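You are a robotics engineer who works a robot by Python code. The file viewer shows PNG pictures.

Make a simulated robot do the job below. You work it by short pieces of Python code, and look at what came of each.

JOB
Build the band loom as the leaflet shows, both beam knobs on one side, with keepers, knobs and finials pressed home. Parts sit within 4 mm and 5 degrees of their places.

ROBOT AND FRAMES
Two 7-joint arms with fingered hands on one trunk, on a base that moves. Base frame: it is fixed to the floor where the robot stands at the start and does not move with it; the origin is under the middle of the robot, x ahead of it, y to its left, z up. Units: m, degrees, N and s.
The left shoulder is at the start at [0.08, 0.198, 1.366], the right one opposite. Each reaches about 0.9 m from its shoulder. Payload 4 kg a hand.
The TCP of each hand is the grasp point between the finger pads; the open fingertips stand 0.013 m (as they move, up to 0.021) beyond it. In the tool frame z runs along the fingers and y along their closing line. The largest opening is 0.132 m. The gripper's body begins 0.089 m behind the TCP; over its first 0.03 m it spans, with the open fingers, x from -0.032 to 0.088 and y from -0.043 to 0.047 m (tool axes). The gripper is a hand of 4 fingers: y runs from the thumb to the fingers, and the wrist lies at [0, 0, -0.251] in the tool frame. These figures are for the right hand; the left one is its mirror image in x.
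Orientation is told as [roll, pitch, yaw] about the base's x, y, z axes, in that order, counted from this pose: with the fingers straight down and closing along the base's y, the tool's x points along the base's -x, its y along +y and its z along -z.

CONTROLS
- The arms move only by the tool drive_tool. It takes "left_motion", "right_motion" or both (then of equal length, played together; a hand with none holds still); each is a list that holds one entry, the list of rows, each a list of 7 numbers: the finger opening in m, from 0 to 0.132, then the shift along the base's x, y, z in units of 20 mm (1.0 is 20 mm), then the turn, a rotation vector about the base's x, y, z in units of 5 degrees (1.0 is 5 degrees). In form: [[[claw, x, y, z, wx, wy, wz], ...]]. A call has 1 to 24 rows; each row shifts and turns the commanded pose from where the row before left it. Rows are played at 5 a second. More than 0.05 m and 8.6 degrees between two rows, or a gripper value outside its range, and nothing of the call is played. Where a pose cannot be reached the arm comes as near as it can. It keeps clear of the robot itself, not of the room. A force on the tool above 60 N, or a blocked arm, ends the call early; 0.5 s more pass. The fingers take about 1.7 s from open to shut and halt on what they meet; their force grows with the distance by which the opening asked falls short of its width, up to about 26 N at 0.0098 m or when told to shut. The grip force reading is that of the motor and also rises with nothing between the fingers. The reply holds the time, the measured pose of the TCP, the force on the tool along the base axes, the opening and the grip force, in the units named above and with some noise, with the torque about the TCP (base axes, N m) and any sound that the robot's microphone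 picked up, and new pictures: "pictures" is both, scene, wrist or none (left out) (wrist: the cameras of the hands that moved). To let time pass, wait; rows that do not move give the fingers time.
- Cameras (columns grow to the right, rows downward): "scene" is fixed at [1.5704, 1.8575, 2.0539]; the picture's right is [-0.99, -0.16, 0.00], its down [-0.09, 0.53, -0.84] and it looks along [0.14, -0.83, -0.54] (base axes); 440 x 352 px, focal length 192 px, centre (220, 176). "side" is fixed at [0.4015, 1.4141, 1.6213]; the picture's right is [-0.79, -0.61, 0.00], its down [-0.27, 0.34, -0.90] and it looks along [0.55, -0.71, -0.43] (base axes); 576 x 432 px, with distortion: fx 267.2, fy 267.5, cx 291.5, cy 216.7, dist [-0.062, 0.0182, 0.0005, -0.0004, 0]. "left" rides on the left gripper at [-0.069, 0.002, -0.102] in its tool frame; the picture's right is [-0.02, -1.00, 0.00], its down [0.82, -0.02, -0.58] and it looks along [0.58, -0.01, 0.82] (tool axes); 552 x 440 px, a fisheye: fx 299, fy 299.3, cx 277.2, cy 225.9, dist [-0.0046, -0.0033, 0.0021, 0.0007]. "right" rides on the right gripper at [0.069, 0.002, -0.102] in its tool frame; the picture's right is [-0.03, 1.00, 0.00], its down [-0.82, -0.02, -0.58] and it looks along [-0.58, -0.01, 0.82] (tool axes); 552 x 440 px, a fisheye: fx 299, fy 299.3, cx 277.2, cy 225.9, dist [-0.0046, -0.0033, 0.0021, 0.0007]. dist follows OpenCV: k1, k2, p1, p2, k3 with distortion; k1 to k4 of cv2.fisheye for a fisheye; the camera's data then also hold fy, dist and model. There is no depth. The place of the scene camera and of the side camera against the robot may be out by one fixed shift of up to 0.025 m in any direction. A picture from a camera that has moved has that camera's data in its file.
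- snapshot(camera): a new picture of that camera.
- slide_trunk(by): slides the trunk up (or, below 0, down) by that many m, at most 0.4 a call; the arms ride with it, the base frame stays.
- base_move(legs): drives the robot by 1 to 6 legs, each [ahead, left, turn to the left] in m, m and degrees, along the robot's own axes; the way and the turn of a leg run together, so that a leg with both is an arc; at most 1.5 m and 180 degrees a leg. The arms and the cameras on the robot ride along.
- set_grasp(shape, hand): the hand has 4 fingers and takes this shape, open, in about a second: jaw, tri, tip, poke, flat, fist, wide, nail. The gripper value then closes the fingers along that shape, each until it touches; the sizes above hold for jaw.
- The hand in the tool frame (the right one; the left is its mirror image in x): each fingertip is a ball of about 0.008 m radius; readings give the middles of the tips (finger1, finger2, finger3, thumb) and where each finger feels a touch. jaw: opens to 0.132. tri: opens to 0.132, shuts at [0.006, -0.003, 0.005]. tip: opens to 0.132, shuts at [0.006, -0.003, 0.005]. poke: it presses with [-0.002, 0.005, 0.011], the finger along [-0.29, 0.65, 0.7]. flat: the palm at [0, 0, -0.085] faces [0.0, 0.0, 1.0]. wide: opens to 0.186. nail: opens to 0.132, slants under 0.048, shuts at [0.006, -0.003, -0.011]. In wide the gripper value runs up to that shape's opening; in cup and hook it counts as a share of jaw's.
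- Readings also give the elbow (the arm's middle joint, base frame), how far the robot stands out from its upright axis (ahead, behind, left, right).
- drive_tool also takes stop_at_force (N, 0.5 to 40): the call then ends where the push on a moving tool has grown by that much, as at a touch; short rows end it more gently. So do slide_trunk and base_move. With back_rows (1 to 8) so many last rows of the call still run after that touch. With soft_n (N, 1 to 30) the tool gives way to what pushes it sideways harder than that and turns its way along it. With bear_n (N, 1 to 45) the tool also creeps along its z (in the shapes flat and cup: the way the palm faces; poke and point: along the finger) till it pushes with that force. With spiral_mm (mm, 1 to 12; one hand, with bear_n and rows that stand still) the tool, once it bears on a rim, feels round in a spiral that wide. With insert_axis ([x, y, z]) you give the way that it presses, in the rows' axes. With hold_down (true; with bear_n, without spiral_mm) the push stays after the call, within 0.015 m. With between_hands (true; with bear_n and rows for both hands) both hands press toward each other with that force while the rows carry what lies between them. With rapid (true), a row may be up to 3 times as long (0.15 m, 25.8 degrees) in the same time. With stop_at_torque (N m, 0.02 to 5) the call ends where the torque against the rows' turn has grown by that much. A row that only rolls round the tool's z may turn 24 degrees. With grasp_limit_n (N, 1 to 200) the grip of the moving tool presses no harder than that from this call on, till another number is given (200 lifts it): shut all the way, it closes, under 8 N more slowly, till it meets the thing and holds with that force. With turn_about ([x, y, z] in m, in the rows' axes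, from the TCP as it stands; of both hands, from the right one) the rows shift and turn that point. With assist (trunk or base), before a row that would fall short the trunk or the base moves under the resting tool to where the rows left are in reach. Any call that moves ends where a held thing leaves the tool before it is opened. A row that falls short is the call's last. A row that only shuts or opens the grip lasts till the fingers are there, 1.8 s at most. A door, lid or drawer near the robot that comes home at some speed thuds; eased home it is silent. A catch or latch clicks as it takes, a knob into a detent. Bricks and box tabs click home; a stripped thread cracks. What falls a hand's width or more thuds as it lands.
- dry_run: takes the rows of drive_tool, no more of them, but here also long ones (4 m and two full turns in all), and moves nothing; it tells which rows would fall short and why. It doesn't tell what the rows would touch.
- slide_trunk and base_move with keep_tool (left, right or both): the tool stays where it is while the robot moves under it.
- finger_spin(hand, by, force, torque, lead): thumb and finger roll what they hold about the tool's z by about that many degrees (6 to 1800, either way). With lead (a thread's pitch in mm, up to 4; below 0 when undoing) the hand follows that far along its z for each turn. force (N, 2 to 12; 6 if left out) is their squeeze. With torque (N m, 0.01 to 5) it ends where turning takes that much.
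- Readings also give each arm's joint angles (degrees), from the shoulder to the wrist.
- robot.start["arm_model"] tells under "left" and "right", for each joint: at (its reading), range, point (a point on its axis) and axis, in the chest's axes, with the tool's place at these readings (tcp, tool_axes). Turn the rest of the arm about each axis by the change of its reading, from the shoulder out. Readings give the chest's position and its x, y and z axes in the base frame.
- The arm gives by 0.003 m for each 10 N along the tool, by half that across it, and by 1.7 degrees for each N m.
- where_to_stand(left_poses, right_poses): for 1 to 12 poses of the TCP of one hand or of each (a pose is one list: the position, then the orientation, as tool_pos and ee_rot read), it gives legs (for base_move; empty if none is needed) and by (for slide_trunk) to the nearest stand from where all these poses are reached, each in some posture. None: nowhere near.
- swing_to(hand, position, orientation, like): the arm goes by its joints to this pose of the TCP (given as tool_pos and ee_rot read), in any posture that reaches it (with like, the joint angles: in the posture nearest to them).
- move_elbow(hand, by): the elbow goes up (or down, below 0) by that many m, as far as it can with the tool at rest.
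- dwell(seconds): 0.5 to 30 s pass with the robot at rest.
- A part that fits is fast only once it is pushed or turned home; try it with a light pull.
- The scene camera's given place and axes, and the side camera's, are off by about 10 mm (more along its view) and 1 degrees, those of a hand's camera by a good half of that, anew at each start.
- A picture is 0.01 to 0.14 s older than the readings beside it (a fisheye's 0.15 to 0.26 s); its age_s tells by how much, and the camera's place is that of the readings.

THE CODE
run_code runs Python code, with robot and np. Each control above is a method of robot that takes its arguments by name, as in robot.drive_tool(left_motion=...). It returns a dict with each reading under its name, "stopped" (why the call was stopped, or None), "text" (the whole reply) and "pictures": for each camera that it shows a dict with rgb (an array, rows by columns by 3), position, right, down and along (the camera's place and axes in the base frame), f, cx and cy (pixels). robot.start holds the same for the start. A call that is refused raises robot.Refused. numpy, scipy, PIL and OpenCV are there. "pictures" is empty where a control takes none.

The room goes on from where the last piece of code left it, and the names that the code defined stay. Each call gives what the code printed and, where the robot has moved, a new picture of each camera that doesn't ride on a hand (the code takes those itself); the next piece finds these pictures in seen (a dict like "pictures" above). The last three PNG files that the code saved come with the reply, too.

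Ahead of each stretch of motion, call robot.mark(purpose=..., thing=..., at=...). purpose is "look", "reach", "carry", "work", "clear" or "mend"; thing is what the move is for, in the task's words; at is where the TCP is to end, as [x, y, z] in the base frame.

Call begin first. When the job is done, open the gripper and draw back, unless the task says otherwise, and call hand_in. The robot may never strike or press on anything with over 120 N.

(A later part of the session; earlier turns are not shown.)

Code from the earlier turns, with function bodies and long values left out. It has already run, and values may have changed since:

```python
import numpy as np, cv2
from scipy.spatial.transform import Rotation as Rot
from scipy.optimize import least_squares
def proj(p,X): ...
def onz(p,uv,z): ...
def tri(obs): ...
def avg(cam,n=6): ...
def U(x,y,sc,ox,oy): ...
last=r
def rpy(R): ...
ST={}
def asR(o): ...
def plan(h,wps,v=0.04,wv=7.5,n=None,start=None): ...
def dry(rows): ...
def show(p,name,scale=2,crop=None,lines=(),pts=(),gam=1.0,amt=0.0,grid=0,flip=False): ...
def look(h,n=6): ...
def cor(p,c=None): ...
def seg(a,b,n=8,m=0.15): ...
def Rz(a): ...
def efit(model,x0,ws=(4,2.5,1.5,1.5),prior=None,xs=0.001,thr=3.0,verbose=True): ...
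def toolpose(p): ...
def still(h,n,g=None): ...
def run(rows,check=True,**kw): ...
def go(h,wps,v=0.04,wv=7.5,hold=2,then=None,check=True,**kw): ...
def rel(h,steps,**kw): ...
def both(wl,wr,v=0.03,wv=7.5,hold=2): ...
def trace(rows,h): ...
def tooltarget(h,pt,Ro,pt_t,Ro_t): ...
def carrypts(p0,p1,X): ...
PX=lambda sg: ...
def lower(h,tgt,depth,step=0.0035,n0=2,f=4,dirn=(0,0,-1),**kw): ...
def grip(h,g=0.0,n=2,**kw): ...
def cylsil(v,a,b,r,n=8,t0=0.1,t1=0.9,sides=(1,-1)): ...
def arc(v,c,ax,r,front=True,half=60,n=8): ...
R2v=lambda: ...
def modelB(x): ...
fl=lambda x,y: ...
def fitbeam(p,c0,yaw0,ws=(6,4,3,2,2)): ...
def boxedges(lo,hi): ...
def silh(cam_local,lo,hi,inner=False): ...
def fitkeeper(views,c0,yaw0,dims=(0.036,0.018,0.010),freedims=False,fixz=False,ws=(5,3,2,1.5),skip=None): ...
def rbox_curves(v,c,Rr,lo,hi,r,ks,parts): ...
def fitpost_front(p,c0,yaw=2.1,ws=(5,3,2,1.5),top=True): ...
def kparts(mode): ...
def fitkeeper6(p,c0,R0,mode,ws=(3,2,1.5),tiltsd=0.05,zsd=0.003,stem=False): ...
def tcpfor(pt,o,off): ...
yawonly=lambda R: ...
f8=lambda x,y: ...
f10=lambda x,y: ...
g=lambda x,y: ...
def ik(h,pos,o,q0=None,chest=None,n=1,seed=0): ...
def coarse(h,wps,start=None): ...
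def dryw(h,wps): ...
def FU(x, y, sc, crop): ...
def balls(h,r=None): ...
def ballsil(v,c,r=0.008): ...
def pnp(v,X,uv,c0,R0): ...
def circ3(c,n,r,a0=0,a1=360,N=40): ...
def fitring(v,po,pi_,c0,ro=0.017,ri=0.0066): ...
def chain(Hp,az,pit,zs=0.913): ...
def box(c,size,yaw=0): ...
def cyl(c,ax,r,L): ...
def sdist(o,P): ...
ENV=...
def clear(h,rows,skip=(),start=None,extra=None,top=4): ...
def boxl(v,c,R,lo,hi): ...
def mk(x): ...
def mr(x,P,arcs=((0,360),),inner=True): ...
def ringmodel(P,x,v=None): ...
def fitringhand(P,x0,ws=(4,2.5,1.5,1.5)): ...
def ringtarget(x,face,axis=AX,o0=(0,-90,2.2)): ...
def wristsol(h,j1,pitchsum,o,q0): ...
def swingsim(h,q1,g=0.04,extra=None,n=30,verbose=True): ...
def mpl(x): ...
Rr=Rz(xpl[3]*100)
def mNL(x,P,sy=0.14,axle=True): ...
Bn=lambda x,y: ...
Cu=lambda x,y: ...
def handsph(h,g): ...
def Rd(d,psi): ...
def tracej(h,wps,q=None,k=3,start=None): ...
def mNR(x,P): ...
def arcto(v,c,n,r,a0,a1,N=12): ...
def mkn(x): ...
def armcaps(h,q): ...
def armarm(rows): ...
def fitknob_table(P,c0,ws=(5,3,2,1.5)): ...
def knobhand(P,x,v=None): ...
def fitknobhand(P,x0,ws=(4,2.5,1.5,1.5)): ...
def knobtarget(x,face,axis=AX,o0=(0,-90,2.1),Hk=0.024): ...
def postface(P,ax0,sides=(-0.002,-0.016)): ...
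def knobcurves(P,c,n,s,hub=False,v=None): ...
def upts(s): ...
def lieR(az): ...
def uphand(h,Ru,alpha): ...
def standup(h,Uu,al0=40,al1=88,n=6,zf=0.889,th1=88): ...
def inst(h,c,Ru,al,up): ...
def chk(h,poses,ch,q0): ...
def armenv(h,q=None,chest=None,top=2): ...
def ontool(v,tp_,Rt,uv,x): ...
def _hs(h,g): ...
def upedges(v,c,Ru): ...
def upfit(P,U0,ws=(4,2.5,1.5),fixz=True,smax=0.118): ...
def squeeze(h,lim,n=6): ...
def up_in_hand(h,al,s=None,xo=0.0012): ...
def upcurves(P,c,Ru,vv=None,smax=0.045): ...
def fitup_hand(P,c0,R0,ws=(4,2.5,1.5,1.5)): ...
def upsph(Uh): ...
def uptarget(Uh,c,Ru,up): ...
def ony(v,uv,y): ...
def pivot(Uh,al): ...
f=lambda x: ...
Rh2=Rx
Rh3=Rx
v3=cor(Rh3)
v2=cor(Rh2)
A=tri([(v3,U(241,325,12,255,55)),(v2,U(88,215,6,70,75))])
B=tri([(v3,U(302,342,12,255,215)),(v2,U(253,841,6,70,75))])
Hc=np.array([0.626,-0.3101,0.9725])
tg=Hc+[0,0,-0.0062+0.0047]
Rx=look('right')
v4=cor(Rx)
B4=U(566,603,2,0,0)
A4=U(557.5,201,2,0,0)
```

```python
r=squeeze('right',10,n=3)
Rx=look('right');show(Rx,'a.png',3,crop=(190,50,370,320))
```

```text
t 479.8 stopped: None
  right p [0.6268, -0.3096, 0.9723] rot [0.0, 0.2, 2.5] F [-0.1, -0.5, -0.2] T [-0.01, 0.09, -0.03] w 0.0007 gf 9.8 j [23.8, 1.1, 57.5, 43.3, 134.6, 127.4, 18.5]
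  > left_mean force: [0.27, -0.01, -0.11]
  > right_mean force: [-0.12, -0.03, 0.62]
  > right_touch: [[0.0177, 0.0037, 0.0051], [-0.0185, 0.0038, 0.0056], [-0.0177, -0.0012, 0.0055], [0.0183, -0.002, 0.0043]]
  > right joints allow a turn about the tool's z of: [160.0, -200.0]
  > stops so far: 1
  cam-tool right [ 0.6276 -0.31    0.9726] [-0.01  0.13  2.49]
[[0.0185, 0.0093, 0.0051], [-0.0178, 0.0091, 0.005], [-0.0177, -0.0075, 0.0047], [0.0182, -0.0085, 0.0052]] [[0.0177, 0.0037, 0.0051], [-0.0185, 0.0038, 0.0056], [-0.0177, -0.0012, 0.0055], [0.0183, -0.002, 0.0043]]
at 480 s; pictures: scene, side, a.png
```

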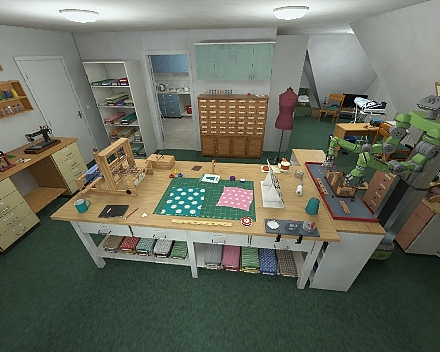

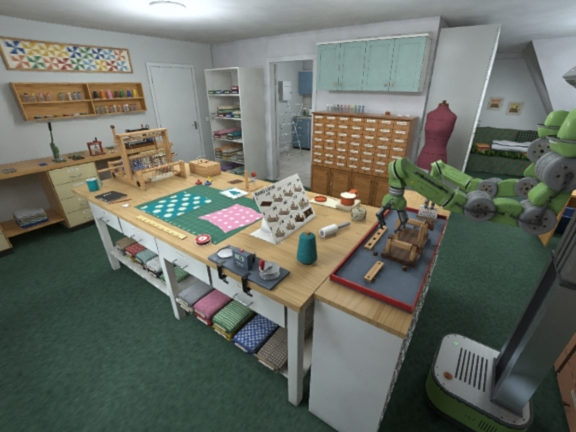

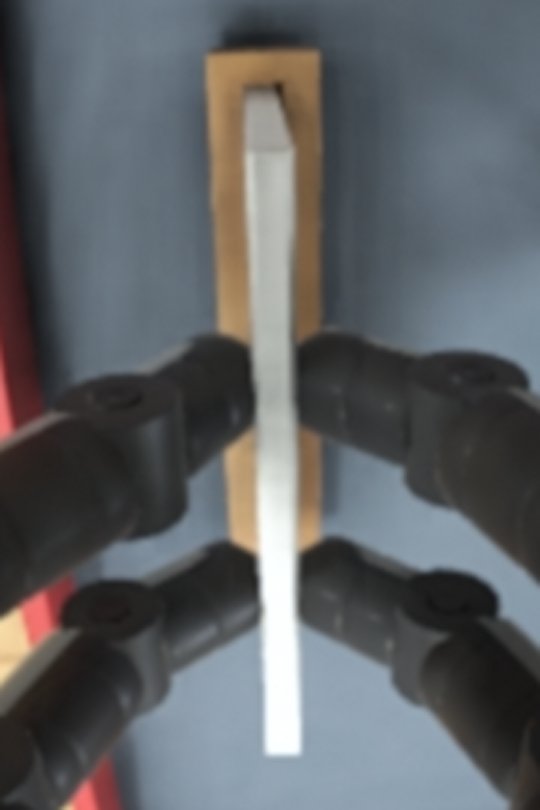

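```python
ENV.pop('heddle',None)
p0=ST['right']['p'].copy();hs=np.array([[x,0,z,0.005] for x in np.linspace(-0.049,0.05,9) for z in(0.003,0.04,0.078)])
Hm=np.array([0.6375+0.0005,0.109,1.153])
wr=[(p0+[0,0,0.025],None,0.0),(p0+[0,0.02,0.08],None,0.0),([0.634,-0.10,1.14],[0,0,2.2],0.0),(Hm+[0,-0.04,0.002],[0,0,2.1],0.0),(Hm,[0,0,2.1],0.0)]
rows=[[0,0,0,0.4,0,0,0]]*3+plan('right',wr[1:],v=0.035,start=(p0+[0,0,0.024],ST['right']['R'],0.0))+still('right',3,0.0)
print(len(rows),dry({'right':rows}));clear('right',rows,extra=hs,skip=('holder','floor'));armarm({'right':rows});tracej('right',[(w[0],[0,0,2.2]) for w in wr])
```

```text
23 every row is in reach
   clear pinF 9.9 mm row 19 [-0.049, 0.0, 0.078]
   clear pinN 10.1 mm row 19 [0.05, 0.0, 0.078]
   clear upF 34.0 mm row 19 [-0.049, 0.0, 0.078]
   clear upN 34.0 mm row 19 [0.05, 0.0, 0.078]
arm-arm mm [280, 279, 277, 276, 278, 278, 271, 227, 176, 140, 140, 140]
[ 0.628 -0.31   0.998] 0.0 [ 24.   1.  62.  42. 132. 132.  16.] elbow [ 0.35 -0.19  1.21]
[ 0.628 -0.29   1.053] 0.0 [ 22.  -2.  73.  39. 125. 142.  11.] elbow [ 0.35 -0.18  1.23]
[ 0.634 -0.1    1.14 ] 0.0 [ -3.  -6.  94.  30. 109. 160.  20.] elbow [ 0.35 -0.11  1.28]
[0.638 0.069 1.155] 0.0 [-23.   9.  81.  27. 106. 164.  37.] elbow [ 0.37 -0.04  1.29]
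[0.638 0.109 1.153] 0.0 [-27.  15.  74.  29. 106. 163.  41.] elbow [ 0.38 -0.02  1.29]
at 480 s; pictures: scene, side
```

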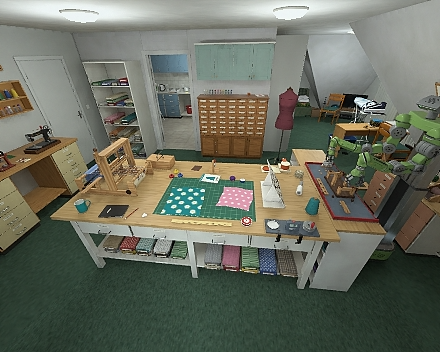

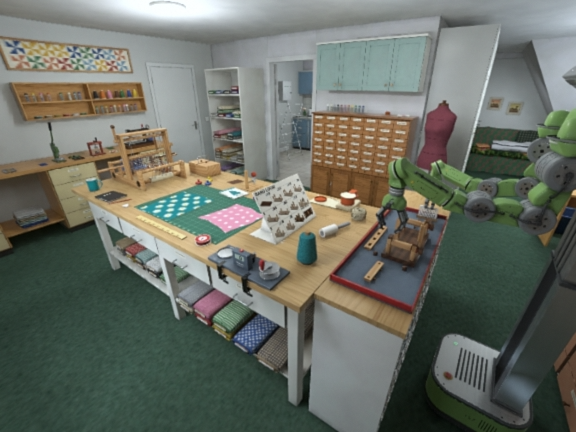

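```python
robot.mark(purpose='carry',thing='heddle',at=Hm.tolist())
r=rel('right',[(0,0,0.006),(0,0,0.008),(0,0,0.01),(0,0,0.012),(0,0,0)])
Rx=look('right');show(Rx,'a.png',3,crop=(190,30,370,320))
```

```text
t 481.2 stopped: None
  right p [0.6282, -0.3088, 1.0071] rot [0.0, 0.1, 2.5] F [0.8, 0.5, -0.8] T [0.0, -0.03, 0.01] w 0.001 gf 9.9 j [23.8, 0.2, 63.4, 42.3, 130.2, 134.1, 14.1]
  > right_touch: [[0.0182, 0.0042, 0.0046], [-0.0176, 0.005, 0.0048], [-0.0183, -0.002, 0.005], [0.0185, -0.0016, 0.0059]]
  > right joints allow a turn about the tool's z of: [180.0, -200.0]
  > stops so far: 1
  cam-tool right [ 0.628  -0.3109  1.0071] [0.08 0.13 2.51]
at 481 s; pictures: scene, side, a.png
```

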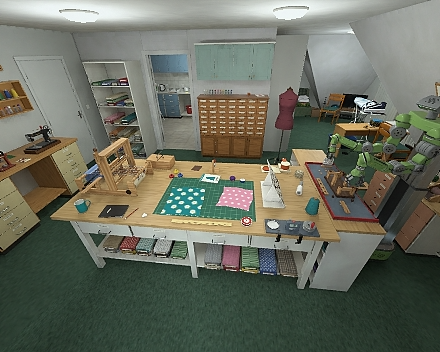

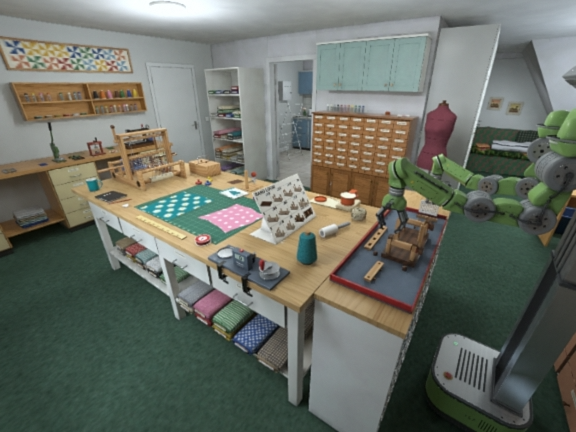

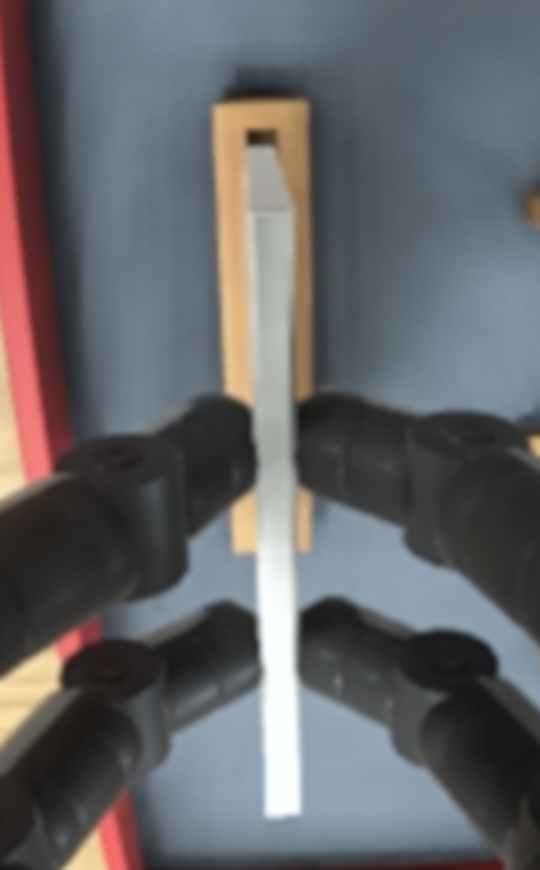

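```python
Rh5=Rx
wr=[([0.629,-0.28,1.06],None,0.0),([0.634,-0.10,1.135],[0,0,2.2],0.0),(Hm+[0,-0.04,0.002],[0,0,2.1],0.0),(Hm,[0,0,2.1],0.0)]
rows=plan('right',wr,v=0.035)+still('right',3,0.0)
r=run({'right':rows})
Rx=look('right');Lx=look('left');show(Rx,'a.png',2,gam=0.9);show(Lx,'b.png',5,crop=(170,270,340,440),gam=0.9)
```

```text
t 483.2 stopped: stopped in row 8 (right hand): the held thing left the tool; the commanded pose is now the measured one
  right p [0.6315, -0.1856, 1.1116] rot [-0.3, 0.0, 2.5] F [0.7, 0.4, 0.1] T [0.02, -0.01, 0.0] w 0.0003 gf 10.0 j [8.5, -7.8, 87.3, 37.0, 111.3, 157.6, 10.8]
  > right joints allow a turn about the tool's z of: [160.0, -190.0]
  > heard: thud
  > stops so far: 1
  > stopped in row 8 (right hand): the held thing left the tool; the commanded pose is now the measured one
  cam-tool right [ 0.6297 -0.1869  1.1122] [-0.31 -0.07  2.36]
at 483 s; pictures: scene, side, a.png, b.png
```

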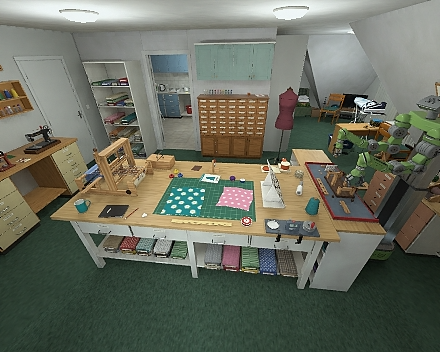

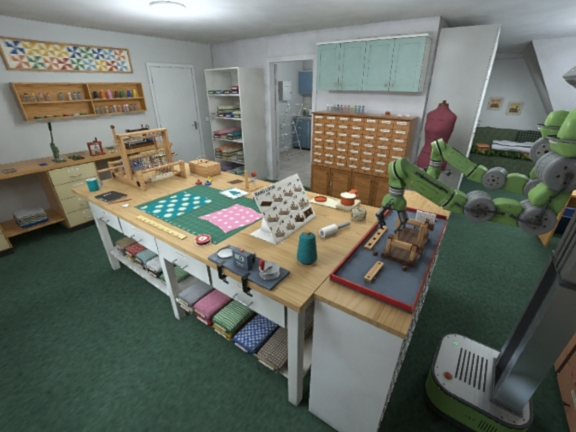

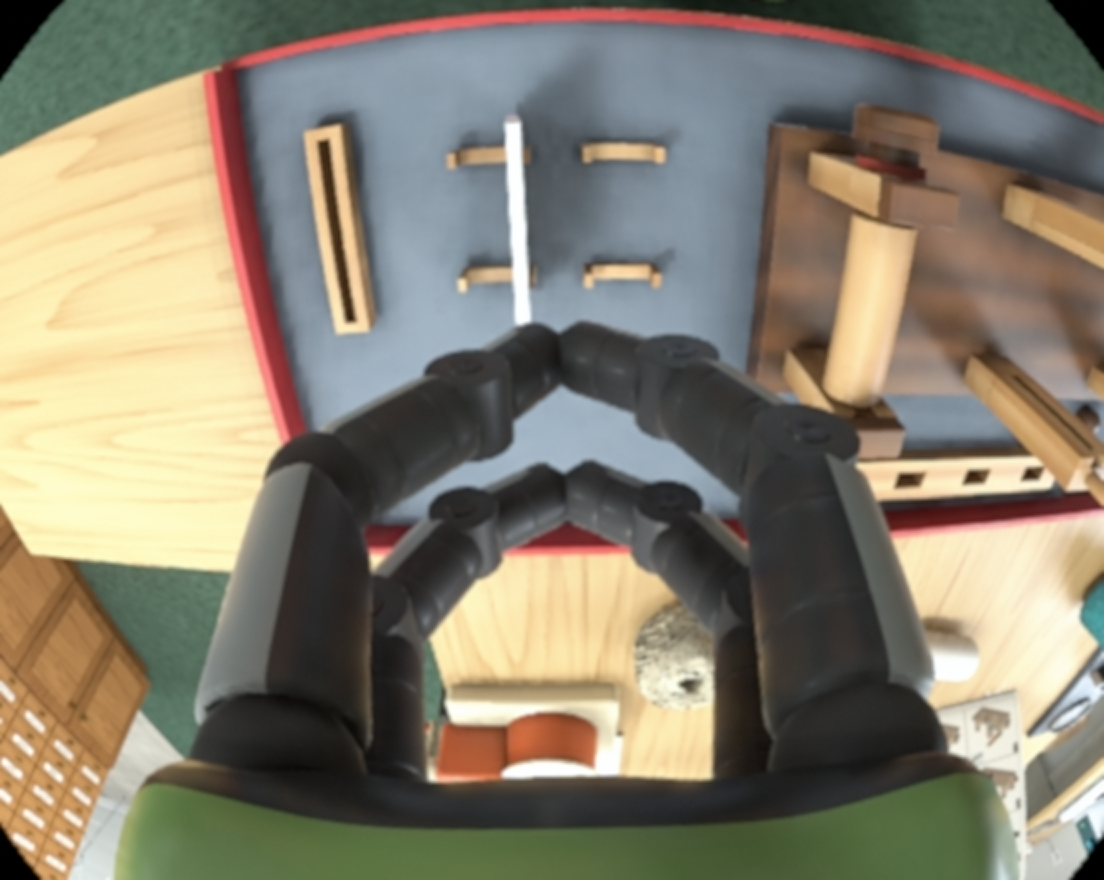

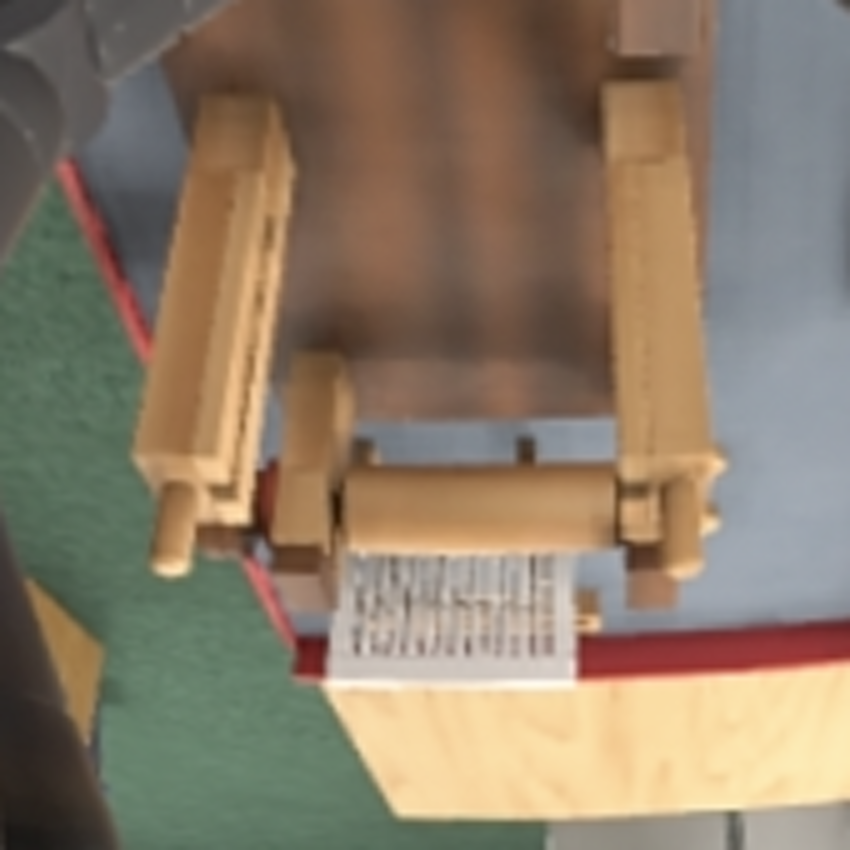

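```python
print(last['right_fingertips'])
Rx=look('right');Lx=look('left');Sd=avg('side');show(Rx,'a.png',5,crop=(190,30,370,200),gam=1.1);show(Lx,'b.png',10,crop=(220,350,310,420),gam=0.9);show(Sd,'c.png',8,crop=(380,170,470,250))
```

```text
[[0.0176, 0.0064, 0.004], [-0.018, 0.0059, 0.0047], [-0.018, -0.0045, 0.0025], [0.0183, -0.0054, 0.0037]]
at 483 s; pictures: a.png, b.png, c.png
```

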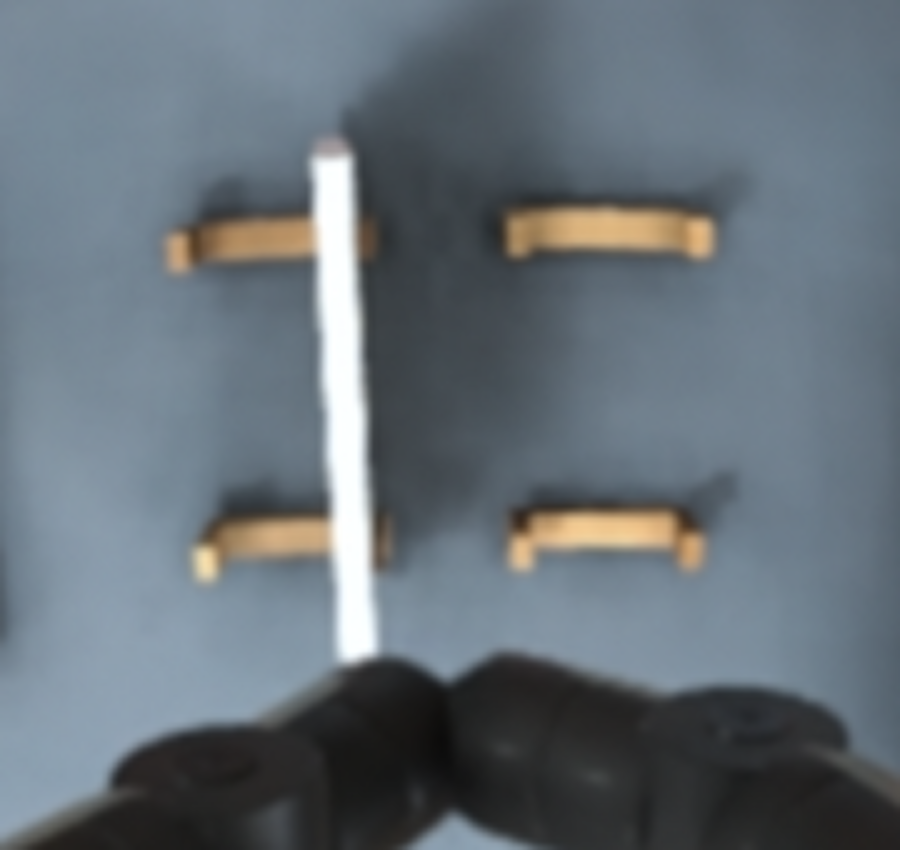

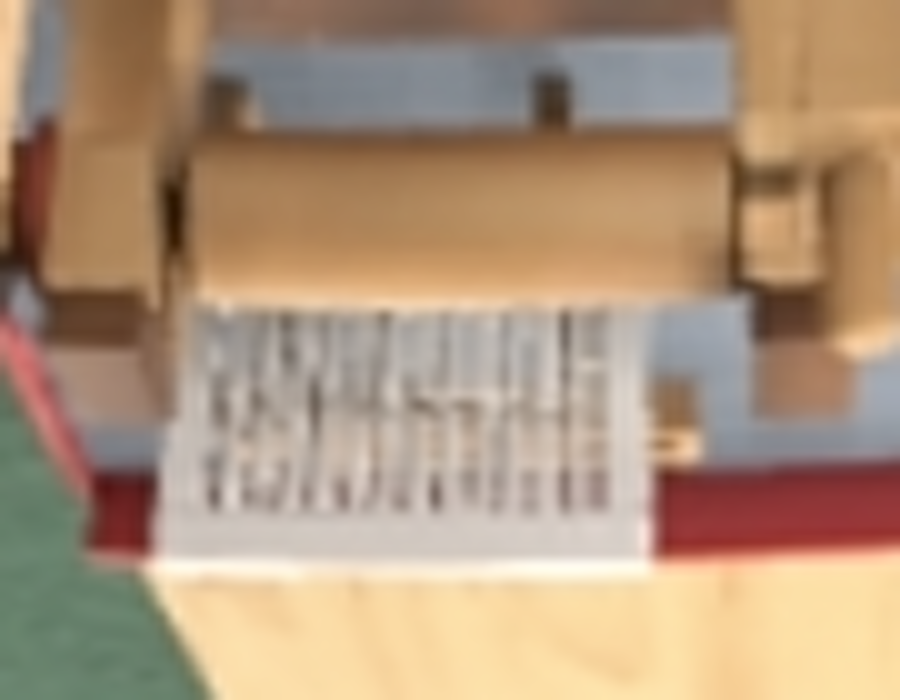

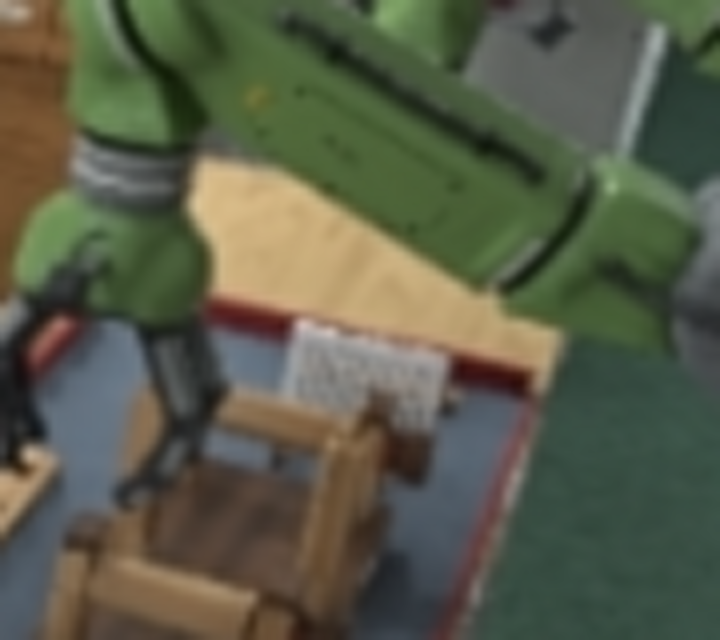

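```python
vr=cor(Rx);vl=cor(Lx);Rd1=Rx
print(tri([(vr,U(333,157,5,190,30)),(vl,U(157,568,10,220,350))]))
for z in(0.972,0.978):
    print(z,onz(vr,U(333,157,5,190,30),z).round(4),onz(vr,U(358,655,5,190,30),z).round(4),onz(vl,U(157,568,10,220,350),z).round(4),onz(vl,U(652,568,10,220,350),z).round(4))
print('foot',onz(vr,U(333,138,5,190,30),0.897).round(4))
print('cradles',[onz(vr,U(x,y,5,190,30),0.905)[0].round(4) for x,y in((178,252),(368,238),(207,562),(385,550))])
```

```text
(array([ 0.5677, -0.2059,  0.9762]), [array([-0. , -0.1]), array([0., 0.])])
0.972 [[ 0.568  -0.2062  0.972 ]] [[ 0.6574 -0.203   0.972 ]] [[ 0.5658 -0.2176  0.972 ]] [[ 0.6759 -0.2125  0.972 ]]
0.978 [[ 0.5677 -0.2058  0.978 ]] [[ 0.6549 -0.2026  0.978 ]] [[ 0.5685 -0.2008  0.978 ]] [[ 0.6757 -0.1958  0.978 ]]
foot [[ 0.5676 -0.2115  0.897 ]]
cradles [array([ 0.5909, -0.2436,  0.905 ]), array([ 0.589 , -0.2038,  0.905 ]), array([ 0.6616, -0.2405,  0.905 ]), array([ 0.6591, -0.2005,  0.905 ])]
at 483 s; pictures: none, as the robot has not moved
```

```python
Ht=np.array([0.6212,-0.2039,0.976]);Ro=Rz(2.05)@Rot.from_rotvec(np.radians([-4,0,0])).as_matrix();upv=Ro[:,2];Rg=Ro@asR([0,0,0])
robot.mark(purpose='mend',thing='heddle',at=(Ht-upv*0.019).tolist())
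r=go('right',[(Ht+upv*0.06,Rg,0.036),(Ht+upv*0.028,Rg,0.036)],v=0.018,hold=3)
Rx=look('right');Rd2=Rx;show(Rx,'a.png',4,crop=(200,50,360,290),gam=1.3)
```

```text
t 485.5 stopped: None
  right p [0.6228, -0.1998, 1.0044] rot [-3.9, 0.1, 2.3] F [0.2, 1.1, 0.4] T [0.04, 0.0, 0.03] w 0.0348 gf 0.0 j [8.6, -10.7, 66.9, 51.7, 124.5, 136.6, 26.5]
  > left_mean force: [0.14, 0.39, -0.15]
  > right_mean force: [-0.44, 0.26, -0.11]
  > right joints allow a turn about the tool's z of: [160.0, -210.0]
  > stops so far: 1
  cam-tool right [ 0.621  -0.2015  1.0035] [-3.91  0.02  2.31]
at 486 s; pictures: scene, side, a.png
```

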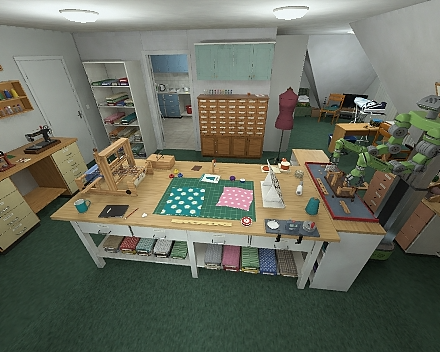

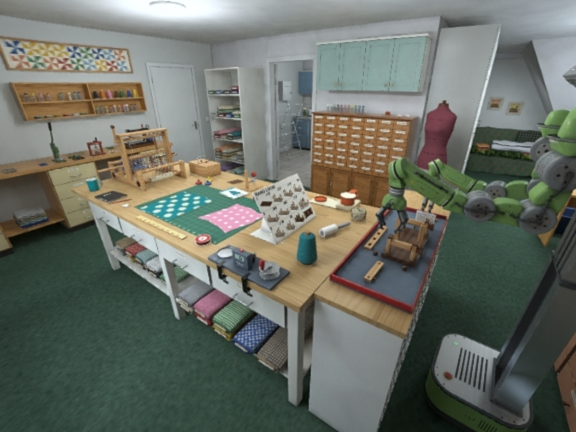

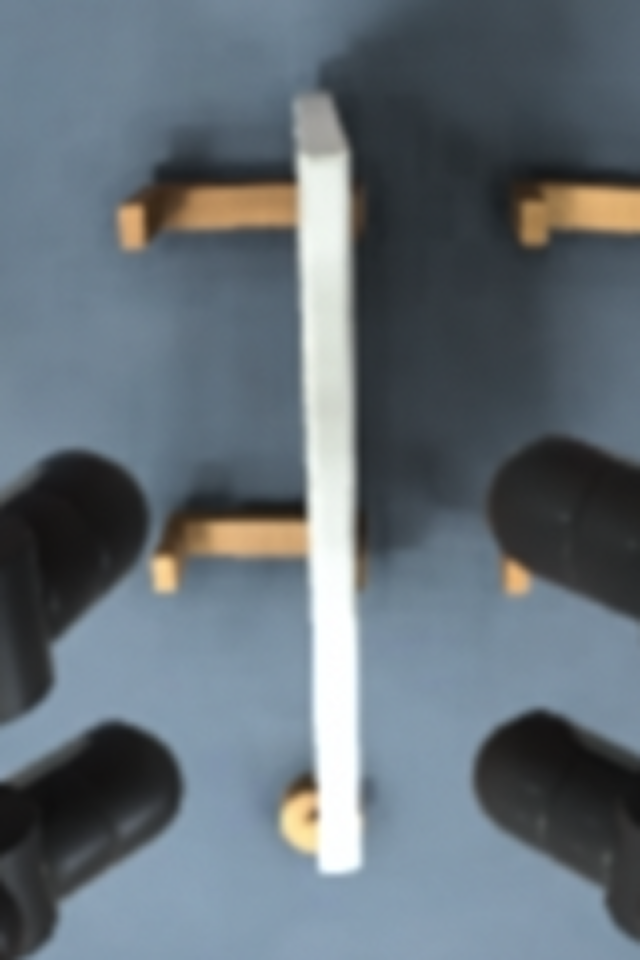

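```python
v=cor(Rx);A_=U(324,152,4,200,50);B_=U(341,871,4,200,50);F_=U(313,94,4,200,50)
for z in(0.974,0.976,0.978):
    a_=onz(v,A_,z)[0];b_=onz(v,B_,z)[0];f_=onz(v,F_,z-0.079)[0];print(z,a_.round(4),b_.round(4),np.linalg.norm(b_-a_).round(4),np.degrees(np.arctan2(*(b_-a_)[1::-1])).round(2),f_.round(4),np.degrees(np.arctan2((a_-f_)[1],0.079)).round(2))
print(balls('right'))
```

```text
0.974 [ 0.5665 -0.2036  0.974 ] [ 0.6759 -0.1994  0.974 ] 0.1095 2.21 [ 0.5669 -0.21    0.895 ] 4.63
0.976 [ 0.5662 -0.2035  0.976 ] [ 0.6741 -0.1993  0.976 ] 0.108 2.21 [ 0.5667 -0.2099  0.897 ] 4.61
0.978 [ 0.5659 -0.2034  0.978 ] [ 0.6723 -0.1993  0.978 ] 0.1064 2.21 [ 0.5665 -0.2097  0.899 ] 4.6
[[ 0.6015 -0.1755  0.9956]
 [ 0.6378 -0.1755  0.9966]
 [ 0.6392 -0.2272  0.9993]
 [ 0.6042 -0.228   0.9997]]
at 486 s; pictures: none, as the robot has not moved
```

```python
Ht=np.array([0.6195,-0.2014,0.977]);Ro=Rz(2.2)@Rot.from_rotvec(np.radians([-4.6,0,0])).as_matrix();upv=Ro[:,2];Rg=Ro@asR([0,0,0])
tg=Ht-upv*0.0193-Ro[:,1]*0.0004
r=go('right',[(tg+upv*0.02,Rg,0.026),(tg,Rg,0.022)],v=0.014,hold=2)
Rx=look('right');show(Rx,'a.png',3,crop=(190,30,370,370),gam=1.3);print((balls('right')-Ht)@Ro)
```

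```text
t 487.0 stopped: None
  right p [0.6211, -0.2024, 0.9571] rot [-4.8, -0.2, 1.8] F [-0.3, -0.3, -0.3] T [0.02, -0.04, 0.01] w 0.0199 gf 0.1 j [8.3, -9.7, 58.2, 54.7, 129.8, 127.6, 33.5]
  > left_mean force: [0.02, 0.11, 0.07]
  > right_mean force: [-0.44, -0.08, 0.11]
  > right joints allow a turn about the tool's z of: [150.0, -220.0]
  > stops so far: 1
  cam-tool right [ 0.6203 -0.2012  0.9589] [-4.73 -0.31  1.75]
[[-0.0166  0.0209 -0.0234]
 [ 0.0191  0.0205 -0.0242]
 [ 0.0182 -0.0174 -0.0234]
 [-0.0173 -0.0174 -0.0242]]
at 487 s; pictures: scene, side, a.png
```

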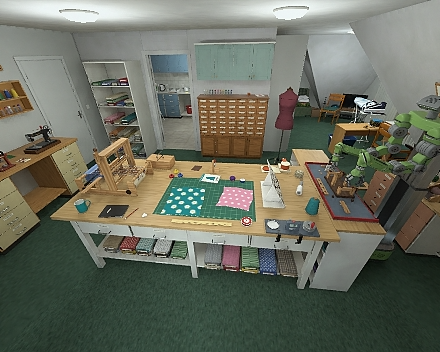

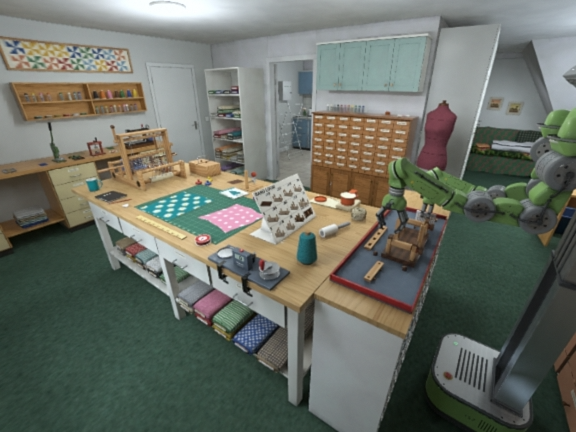

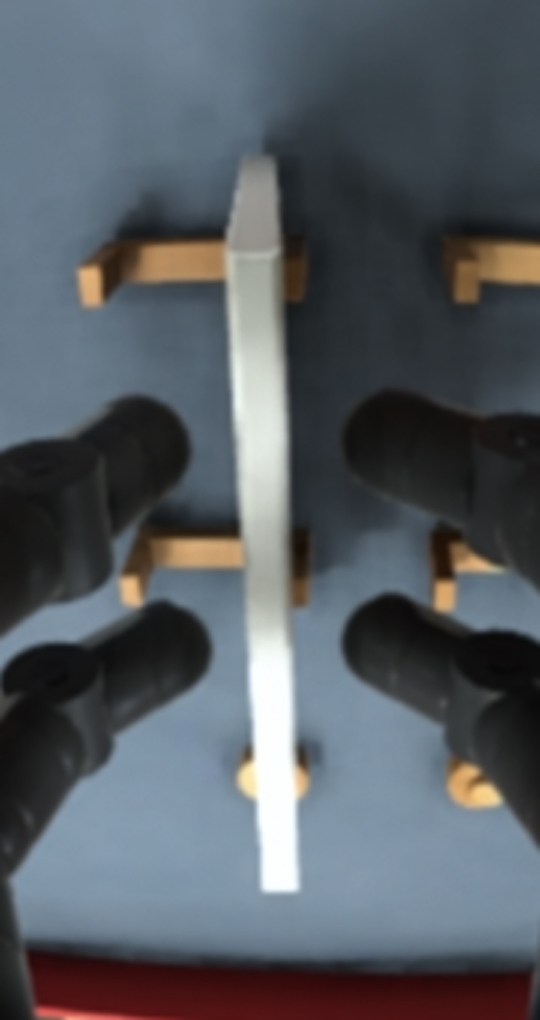

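```python
r=rel('right',[(0,-0.001,0,None,0.012)]+[(0,0,0,None,0.0)]*5,grasp_limit_n=12);print(r['right_fingertips'])
Rx=look('right');Rd3=Rx;show(Rx,'a.png',3,crop=(190,30,370,370),gam=1.3)
```

```text
t 488.8 stopped: None
  right p [0.6208, -0.2025, 0.9599] rot [-4.8, -0.2, 1.8] F [0.2, 0.1, 0.4] T [-0.03, 0.04, -0.01] w 0.0 gf 11.8 j [8.5, -9.6, 58.2, 54.7, 129.8, 127.6, 33.4]
  > left_mean force: [-0.06, 0.13, -0.05]
  > right_mean force: [-0.13, 0.07, 0.08]
  > right_touch: [[0.0193, 0.0025, 0.0044], [-0.0177, 0.0011, 0.0046], [-0.0188, -0.0036, 0.0051], [0.0182, -0.0015, 0.0047]]
  > right joints allow a turn about the tool's z of: [150.0, -220.0]
  > stops so far: 1
  cam-tool right [ 0.6195 -0.2035  0.9579] [-4.76 -0.26  1.73]
[[0.0175, 0.0081, 0.0049], [-0.0184, 0.007, 0.0047], [-0.018, -0.0075, 0.005], [0.0172, -0.0069, 0.0045]]
at 489 s; pictures: scene, side, a.png
```

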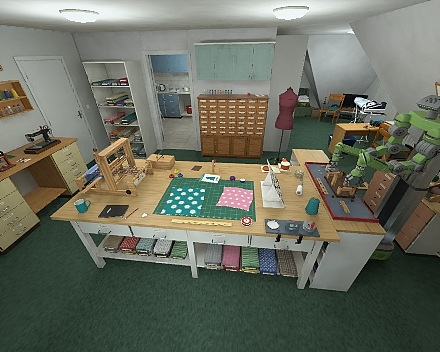

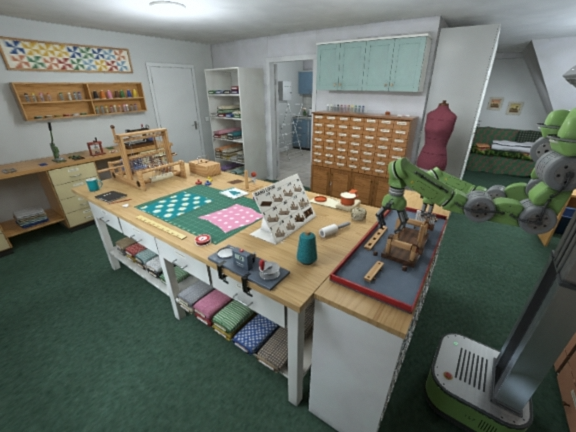

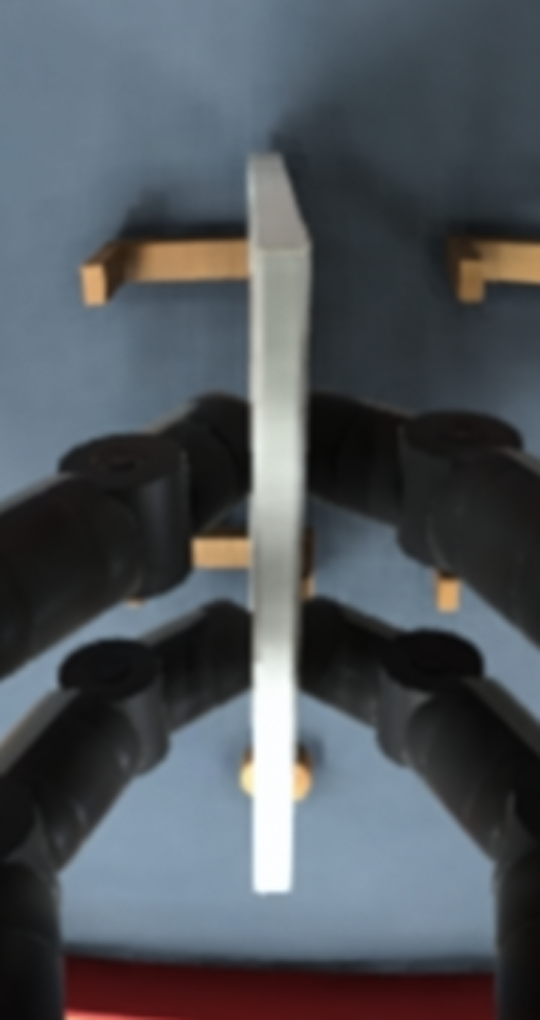

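```python
p0=ST['right']['p'].copy()
robot.mark(purpose='carry',thing='heddle',at=[0.638,0.109,1.135])
r=go('right',[(p0+upv*0.018,None,0.0),(p0+[0.003,0.008,0.06],[0,0,3],0.0)],v=0.008,hold=3);print(r['right_fingertips'])
Rx=look('right');Rd4=Rx;show(Rx,'a.png',3,crop=(190,30,370,370),gam=1.3)
```

```text
t 491.5 stopped: None
  right p [0.6252, -0.1949, 1.0184] rot [0.0, 0.3, 3.1] F [-0.4, -0.3, -0.1] T [-0.02, 0.02, -0.02] w 0.0 gf 12.8 j [10.0, -9.5, 68.6, 50.3, 125.1, 141.2, 22.2]
  > left_mean force: [-0.11, -0.19, -0.04]
  > right_mean force: [0.02, 0.31, -0.22]
  > right_touch: [[0.0191, 0.0027, 0.0054], [-0.0182, 0.0014, 0.005], [-0.0187, -0.0036, 0.0048], [0.018, -0.0005, 0.0057]]
  > right joints allow a turn about the tool's z of: [170.0, -200.0]
  > stops so far: 1
  cam-tool right [ 0.6237 -0.1954  1.0181] [-0.02  0.25  3.05]
[[0.0175, 0.0081, 0.0049], [-0.0184, 0.007, 0.0047], [-0.018, -0.0075, 0.005], [0.0172, -0.0069, 0.0045]]
at 492 s; pictures: scene, side, a.png
```

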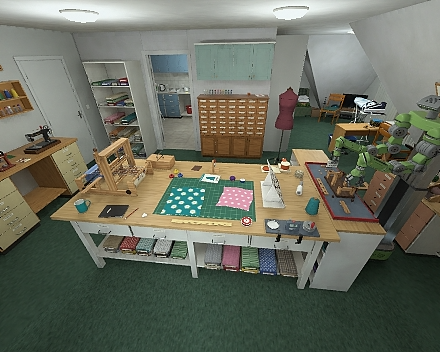

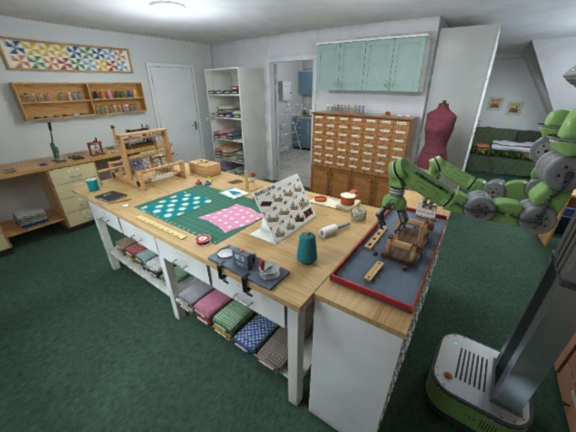

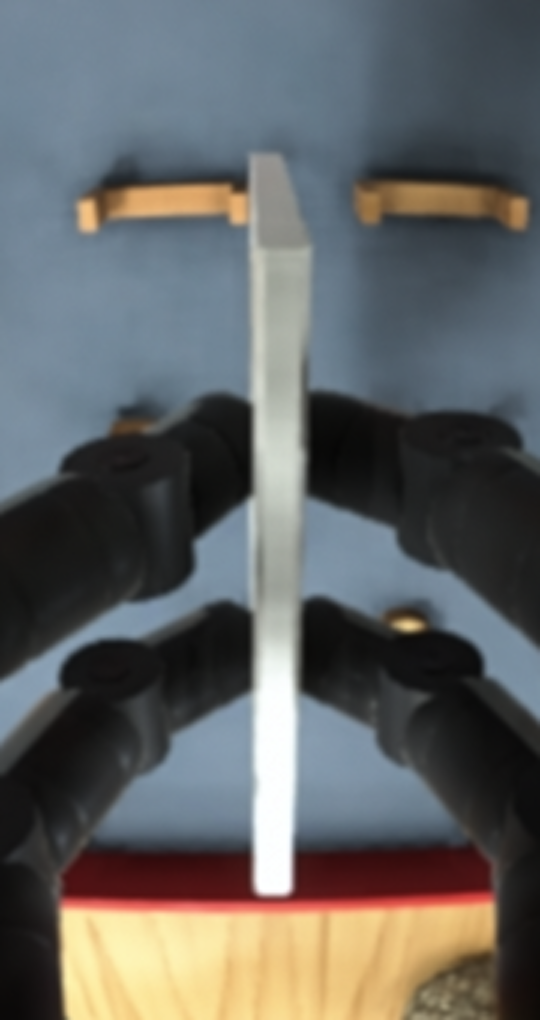

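```python
HL,HH,HT=0.107,0.079,0.0058
def hedfit(P,H0,verbose=True):
    vv=cor(P);tp_,Rt=toolpose(P);c0,R0=H0
    def g(x): return x[:3],Rot.from_rotvec(x[3:6]).as_matrix()@R0
    def m(x):
        c,Ru=g(x);f=lambda l:(l@Ru.T+c)@Rt.T+tp_
        ls=[seg([-HL/2+.002,a*HT/2,0],[-0.03,a*HT/2,0],8,0) for a in(-1,1)]+[seg([0.03,a*HT/2,0],[HL/2-.002,a*HT/2,0],8,0) for a in(-1,1)]+[seg([HL/2,-.0015,0],[HL/2,.0015,0],3,0),seg([-HL/2,-.0015,0],[-HL/2,.0015,0],3,0),seg([-HL/2,-.0015,-HH],[-HL/2,.0015,-HH],3,0)]+[seg([-HL/2,a*HT/2,-0.01],[-HL/2,a*HT/2,-HH+.004],8,0) for a in(-1,1)]
        return [(P,proj(vv,f(l))) for l in ls]
    x=efit(m,np.r_[c0,0,0,0],ws=(2.5,1.5,1.5),prior=lambda x:np.r_[(x[:3]-c0)/0.002,x[3:6]/0.02]*0.5,verbose=verbose);c,Ru=g(x)
    print('top in tool',c.round(4),'base rpy',Rot.from_matrix(Rt@Ru).as_euler('ZYX',degrees=True)[::-1].round(2),'bottom ends',[(tp_+Rt@(c+Ru@[s*HL/2,0,-HH])).round(4) for s in(-1,1)]);return (c,Ru),m(x)
tp_,Rt=toolpose(Rx);v=cor(Rx)
X_=np.array([[-HL/2,0,0],[HL/2,0,0],[-HL/2,0,-HH]]);uv=np.array([U(x,y,3,190,30) for x,y in((284,247),(274,895),(266,154))])
R0=asR([0,0,0]).T;c0=np.array([0,0,-0.0193])
f=lambda x:np.r_[(proj(v,(X_@(Rot.from_rotvec(x[3:]).as_matrix()@R0).T+x[:3])@Rt.T+tp_)-uv).ravel(),x[4]/0.02,(x[2]-c0[2])/0.003]
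so=least_squares(f,np.r_[c0,0,0,0],x_scale=[.001]*3+[.02]*3);print(so.x,so.fun.round(2))
HR,ls=hedfit(Rx,(so.x[:3],Rot.from_rotvec(so.x[3:]).as_matrix()@R0));show(Rx,'a.png',3,crop=(190,30,370,370),gam=1.3,lines=[l for _,l in ls])
Gc=np.array([0.6365,0.1087,1.036])
def hedtarget(zb,c=None,R=None):
    Rt=(Rr if R is None else R)@HR[1].T;c=Gc if c is None else c;return np.array([c[0],c[1],zb+HH])-Rt@HR[0],Rt
T3=hedtarget(1.072);print(T3[0],rpy(T3[1]))
hs=np.array([[*(HR[0]+HR[1]@[x,0,z]),0.004] for x in np.linspace(-0.0495,0.0495,9) for z in(-0.004,-0.04,-0.075)])
wr=[([0.63,-0.10,1.11],T3[1],0.0),(T3[0]+[0,-0.04,0.003],T3[1],0.0),(T3[0],T3[1],0.0)]
rows=plan('right',wr,v=0.018)+still('right',3,0.0);print(len(rows),dry({'right':rows}));clear('right',rows,extra=hs);armarm({'right':rows})
```

```text
[ 0.0002  0.0008 -0.0197  0.0183  0.0063  0.0342] [-0.   -0.06 -0.   -0.02  0.    0.12  0.32 -0.14]
n 61 of 57 med res 0.32 rms 0.56
top in tool [ 0.0002  0.0003 -0.0201] base rpy [-1.    0.94  1.04] bottom ends [array([ 0.5687, -0.1975,  0.9601]), array([ 0.6757, -0.1955,  0.9584])]
[0.637  0.1088 1.1309] [ 0.944  -0.7217  4.1117]
26 every row is in reach
   clear pinN 11.8 mm row 22 [0.051, 0.001, 0.054]
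   clear pinF 12.2 mm row 22 [-0.048, -0.003, 0.055]
   clear upF 36.0 mm row 22 [-0.048, -0.003, 0.055]
   clear upN 36.0 mm row 22 [0.051, 0.001, 0.054]
arm-arm mm [277, 278, 279, 278, 277, 272, 265, 232, 206, 172, 152, 143, 143]
at 492 s; pictures: scene, side, a.png
```

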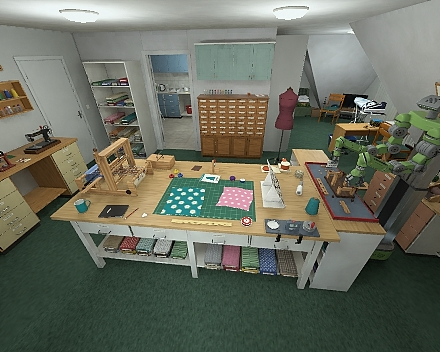

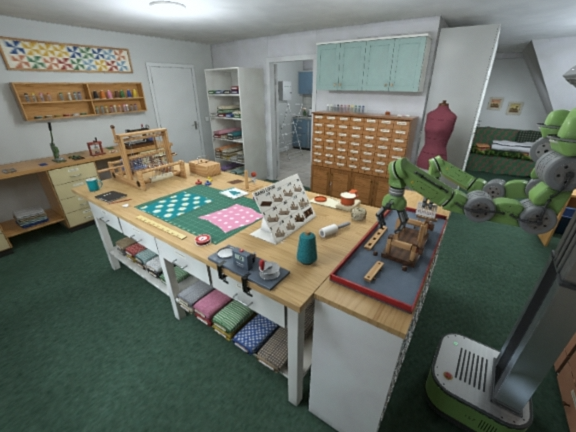

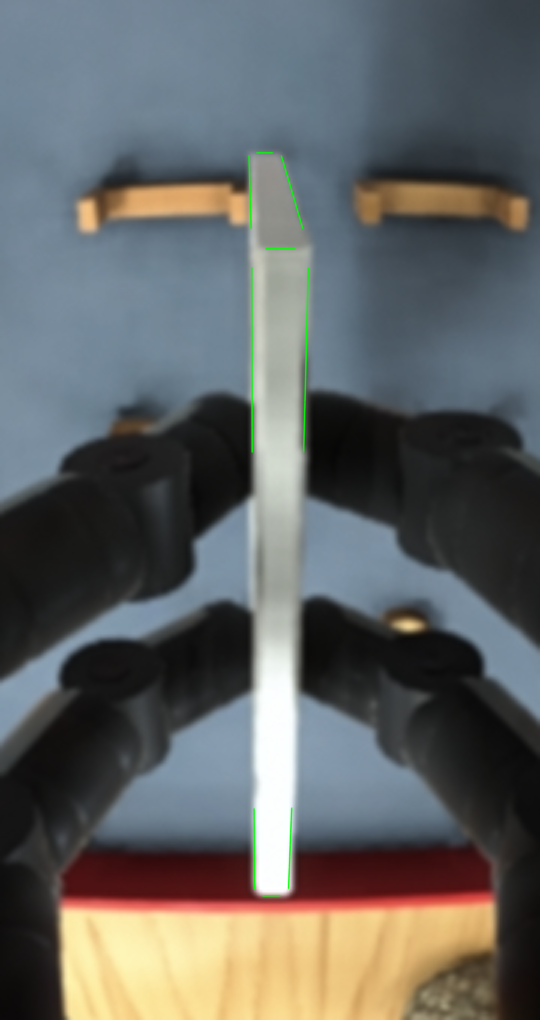

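```python
HR=(so.x[:3],Rot.from_rotvec(so.x[3:]).as_matrix()@R0);T3=hedtarget(1.072)
wr=[([0.63,-0.10,1.11],T3[1],0.0),(T3[0]+[0,-0.04,0.003],T3[1],0.0),(T3[0],T3[1],0.0)]
rows=plan('right',wr,v=0.02)+still('right',3,0.0);print(len(rows))
r=run({'right':rows})
Rx=look('right');Lx=look('left');show(Rx,'a.png',3,crop=(160,20,400,380),gam=1.0);show(Lx,'b.png',6,crop=(170,320,340,440),gam=0.9)
```

```text
24
t 497.0 stopped: None
  right p [0.6373, 0.1083, 1.1325] rot [1.1, -0.4, 4.1] F [0.4, 0.2, 0.4] T [-0.01, -0.02, -0.01] w 0.0 gf 11.6 j [-26.7, 9.7, 76.3, 28.2, 119.8, 149.3, 52.0]
  > left_mean force: [0.01, 0.15, 0.03]
  > right_mean force: [0.23, -0.13, -0.48]
  > right_touch: [[0.019, 0.0028, 0.0049], [-0.0175, 0.0002, 0.0052], [-0.0187, -0.0032, 0.0049], [0.019, -0.001, 0.005]]
  > right joints allow a turn about the tool's z of: [130.0, -230.0]
  > stops so far: 1
  cam-tool right [0.6355 0.1079 1.1308] [ 1.12 -0.37  4.07]
at 497 s; pictures: scene, side, a.png, b.png
```

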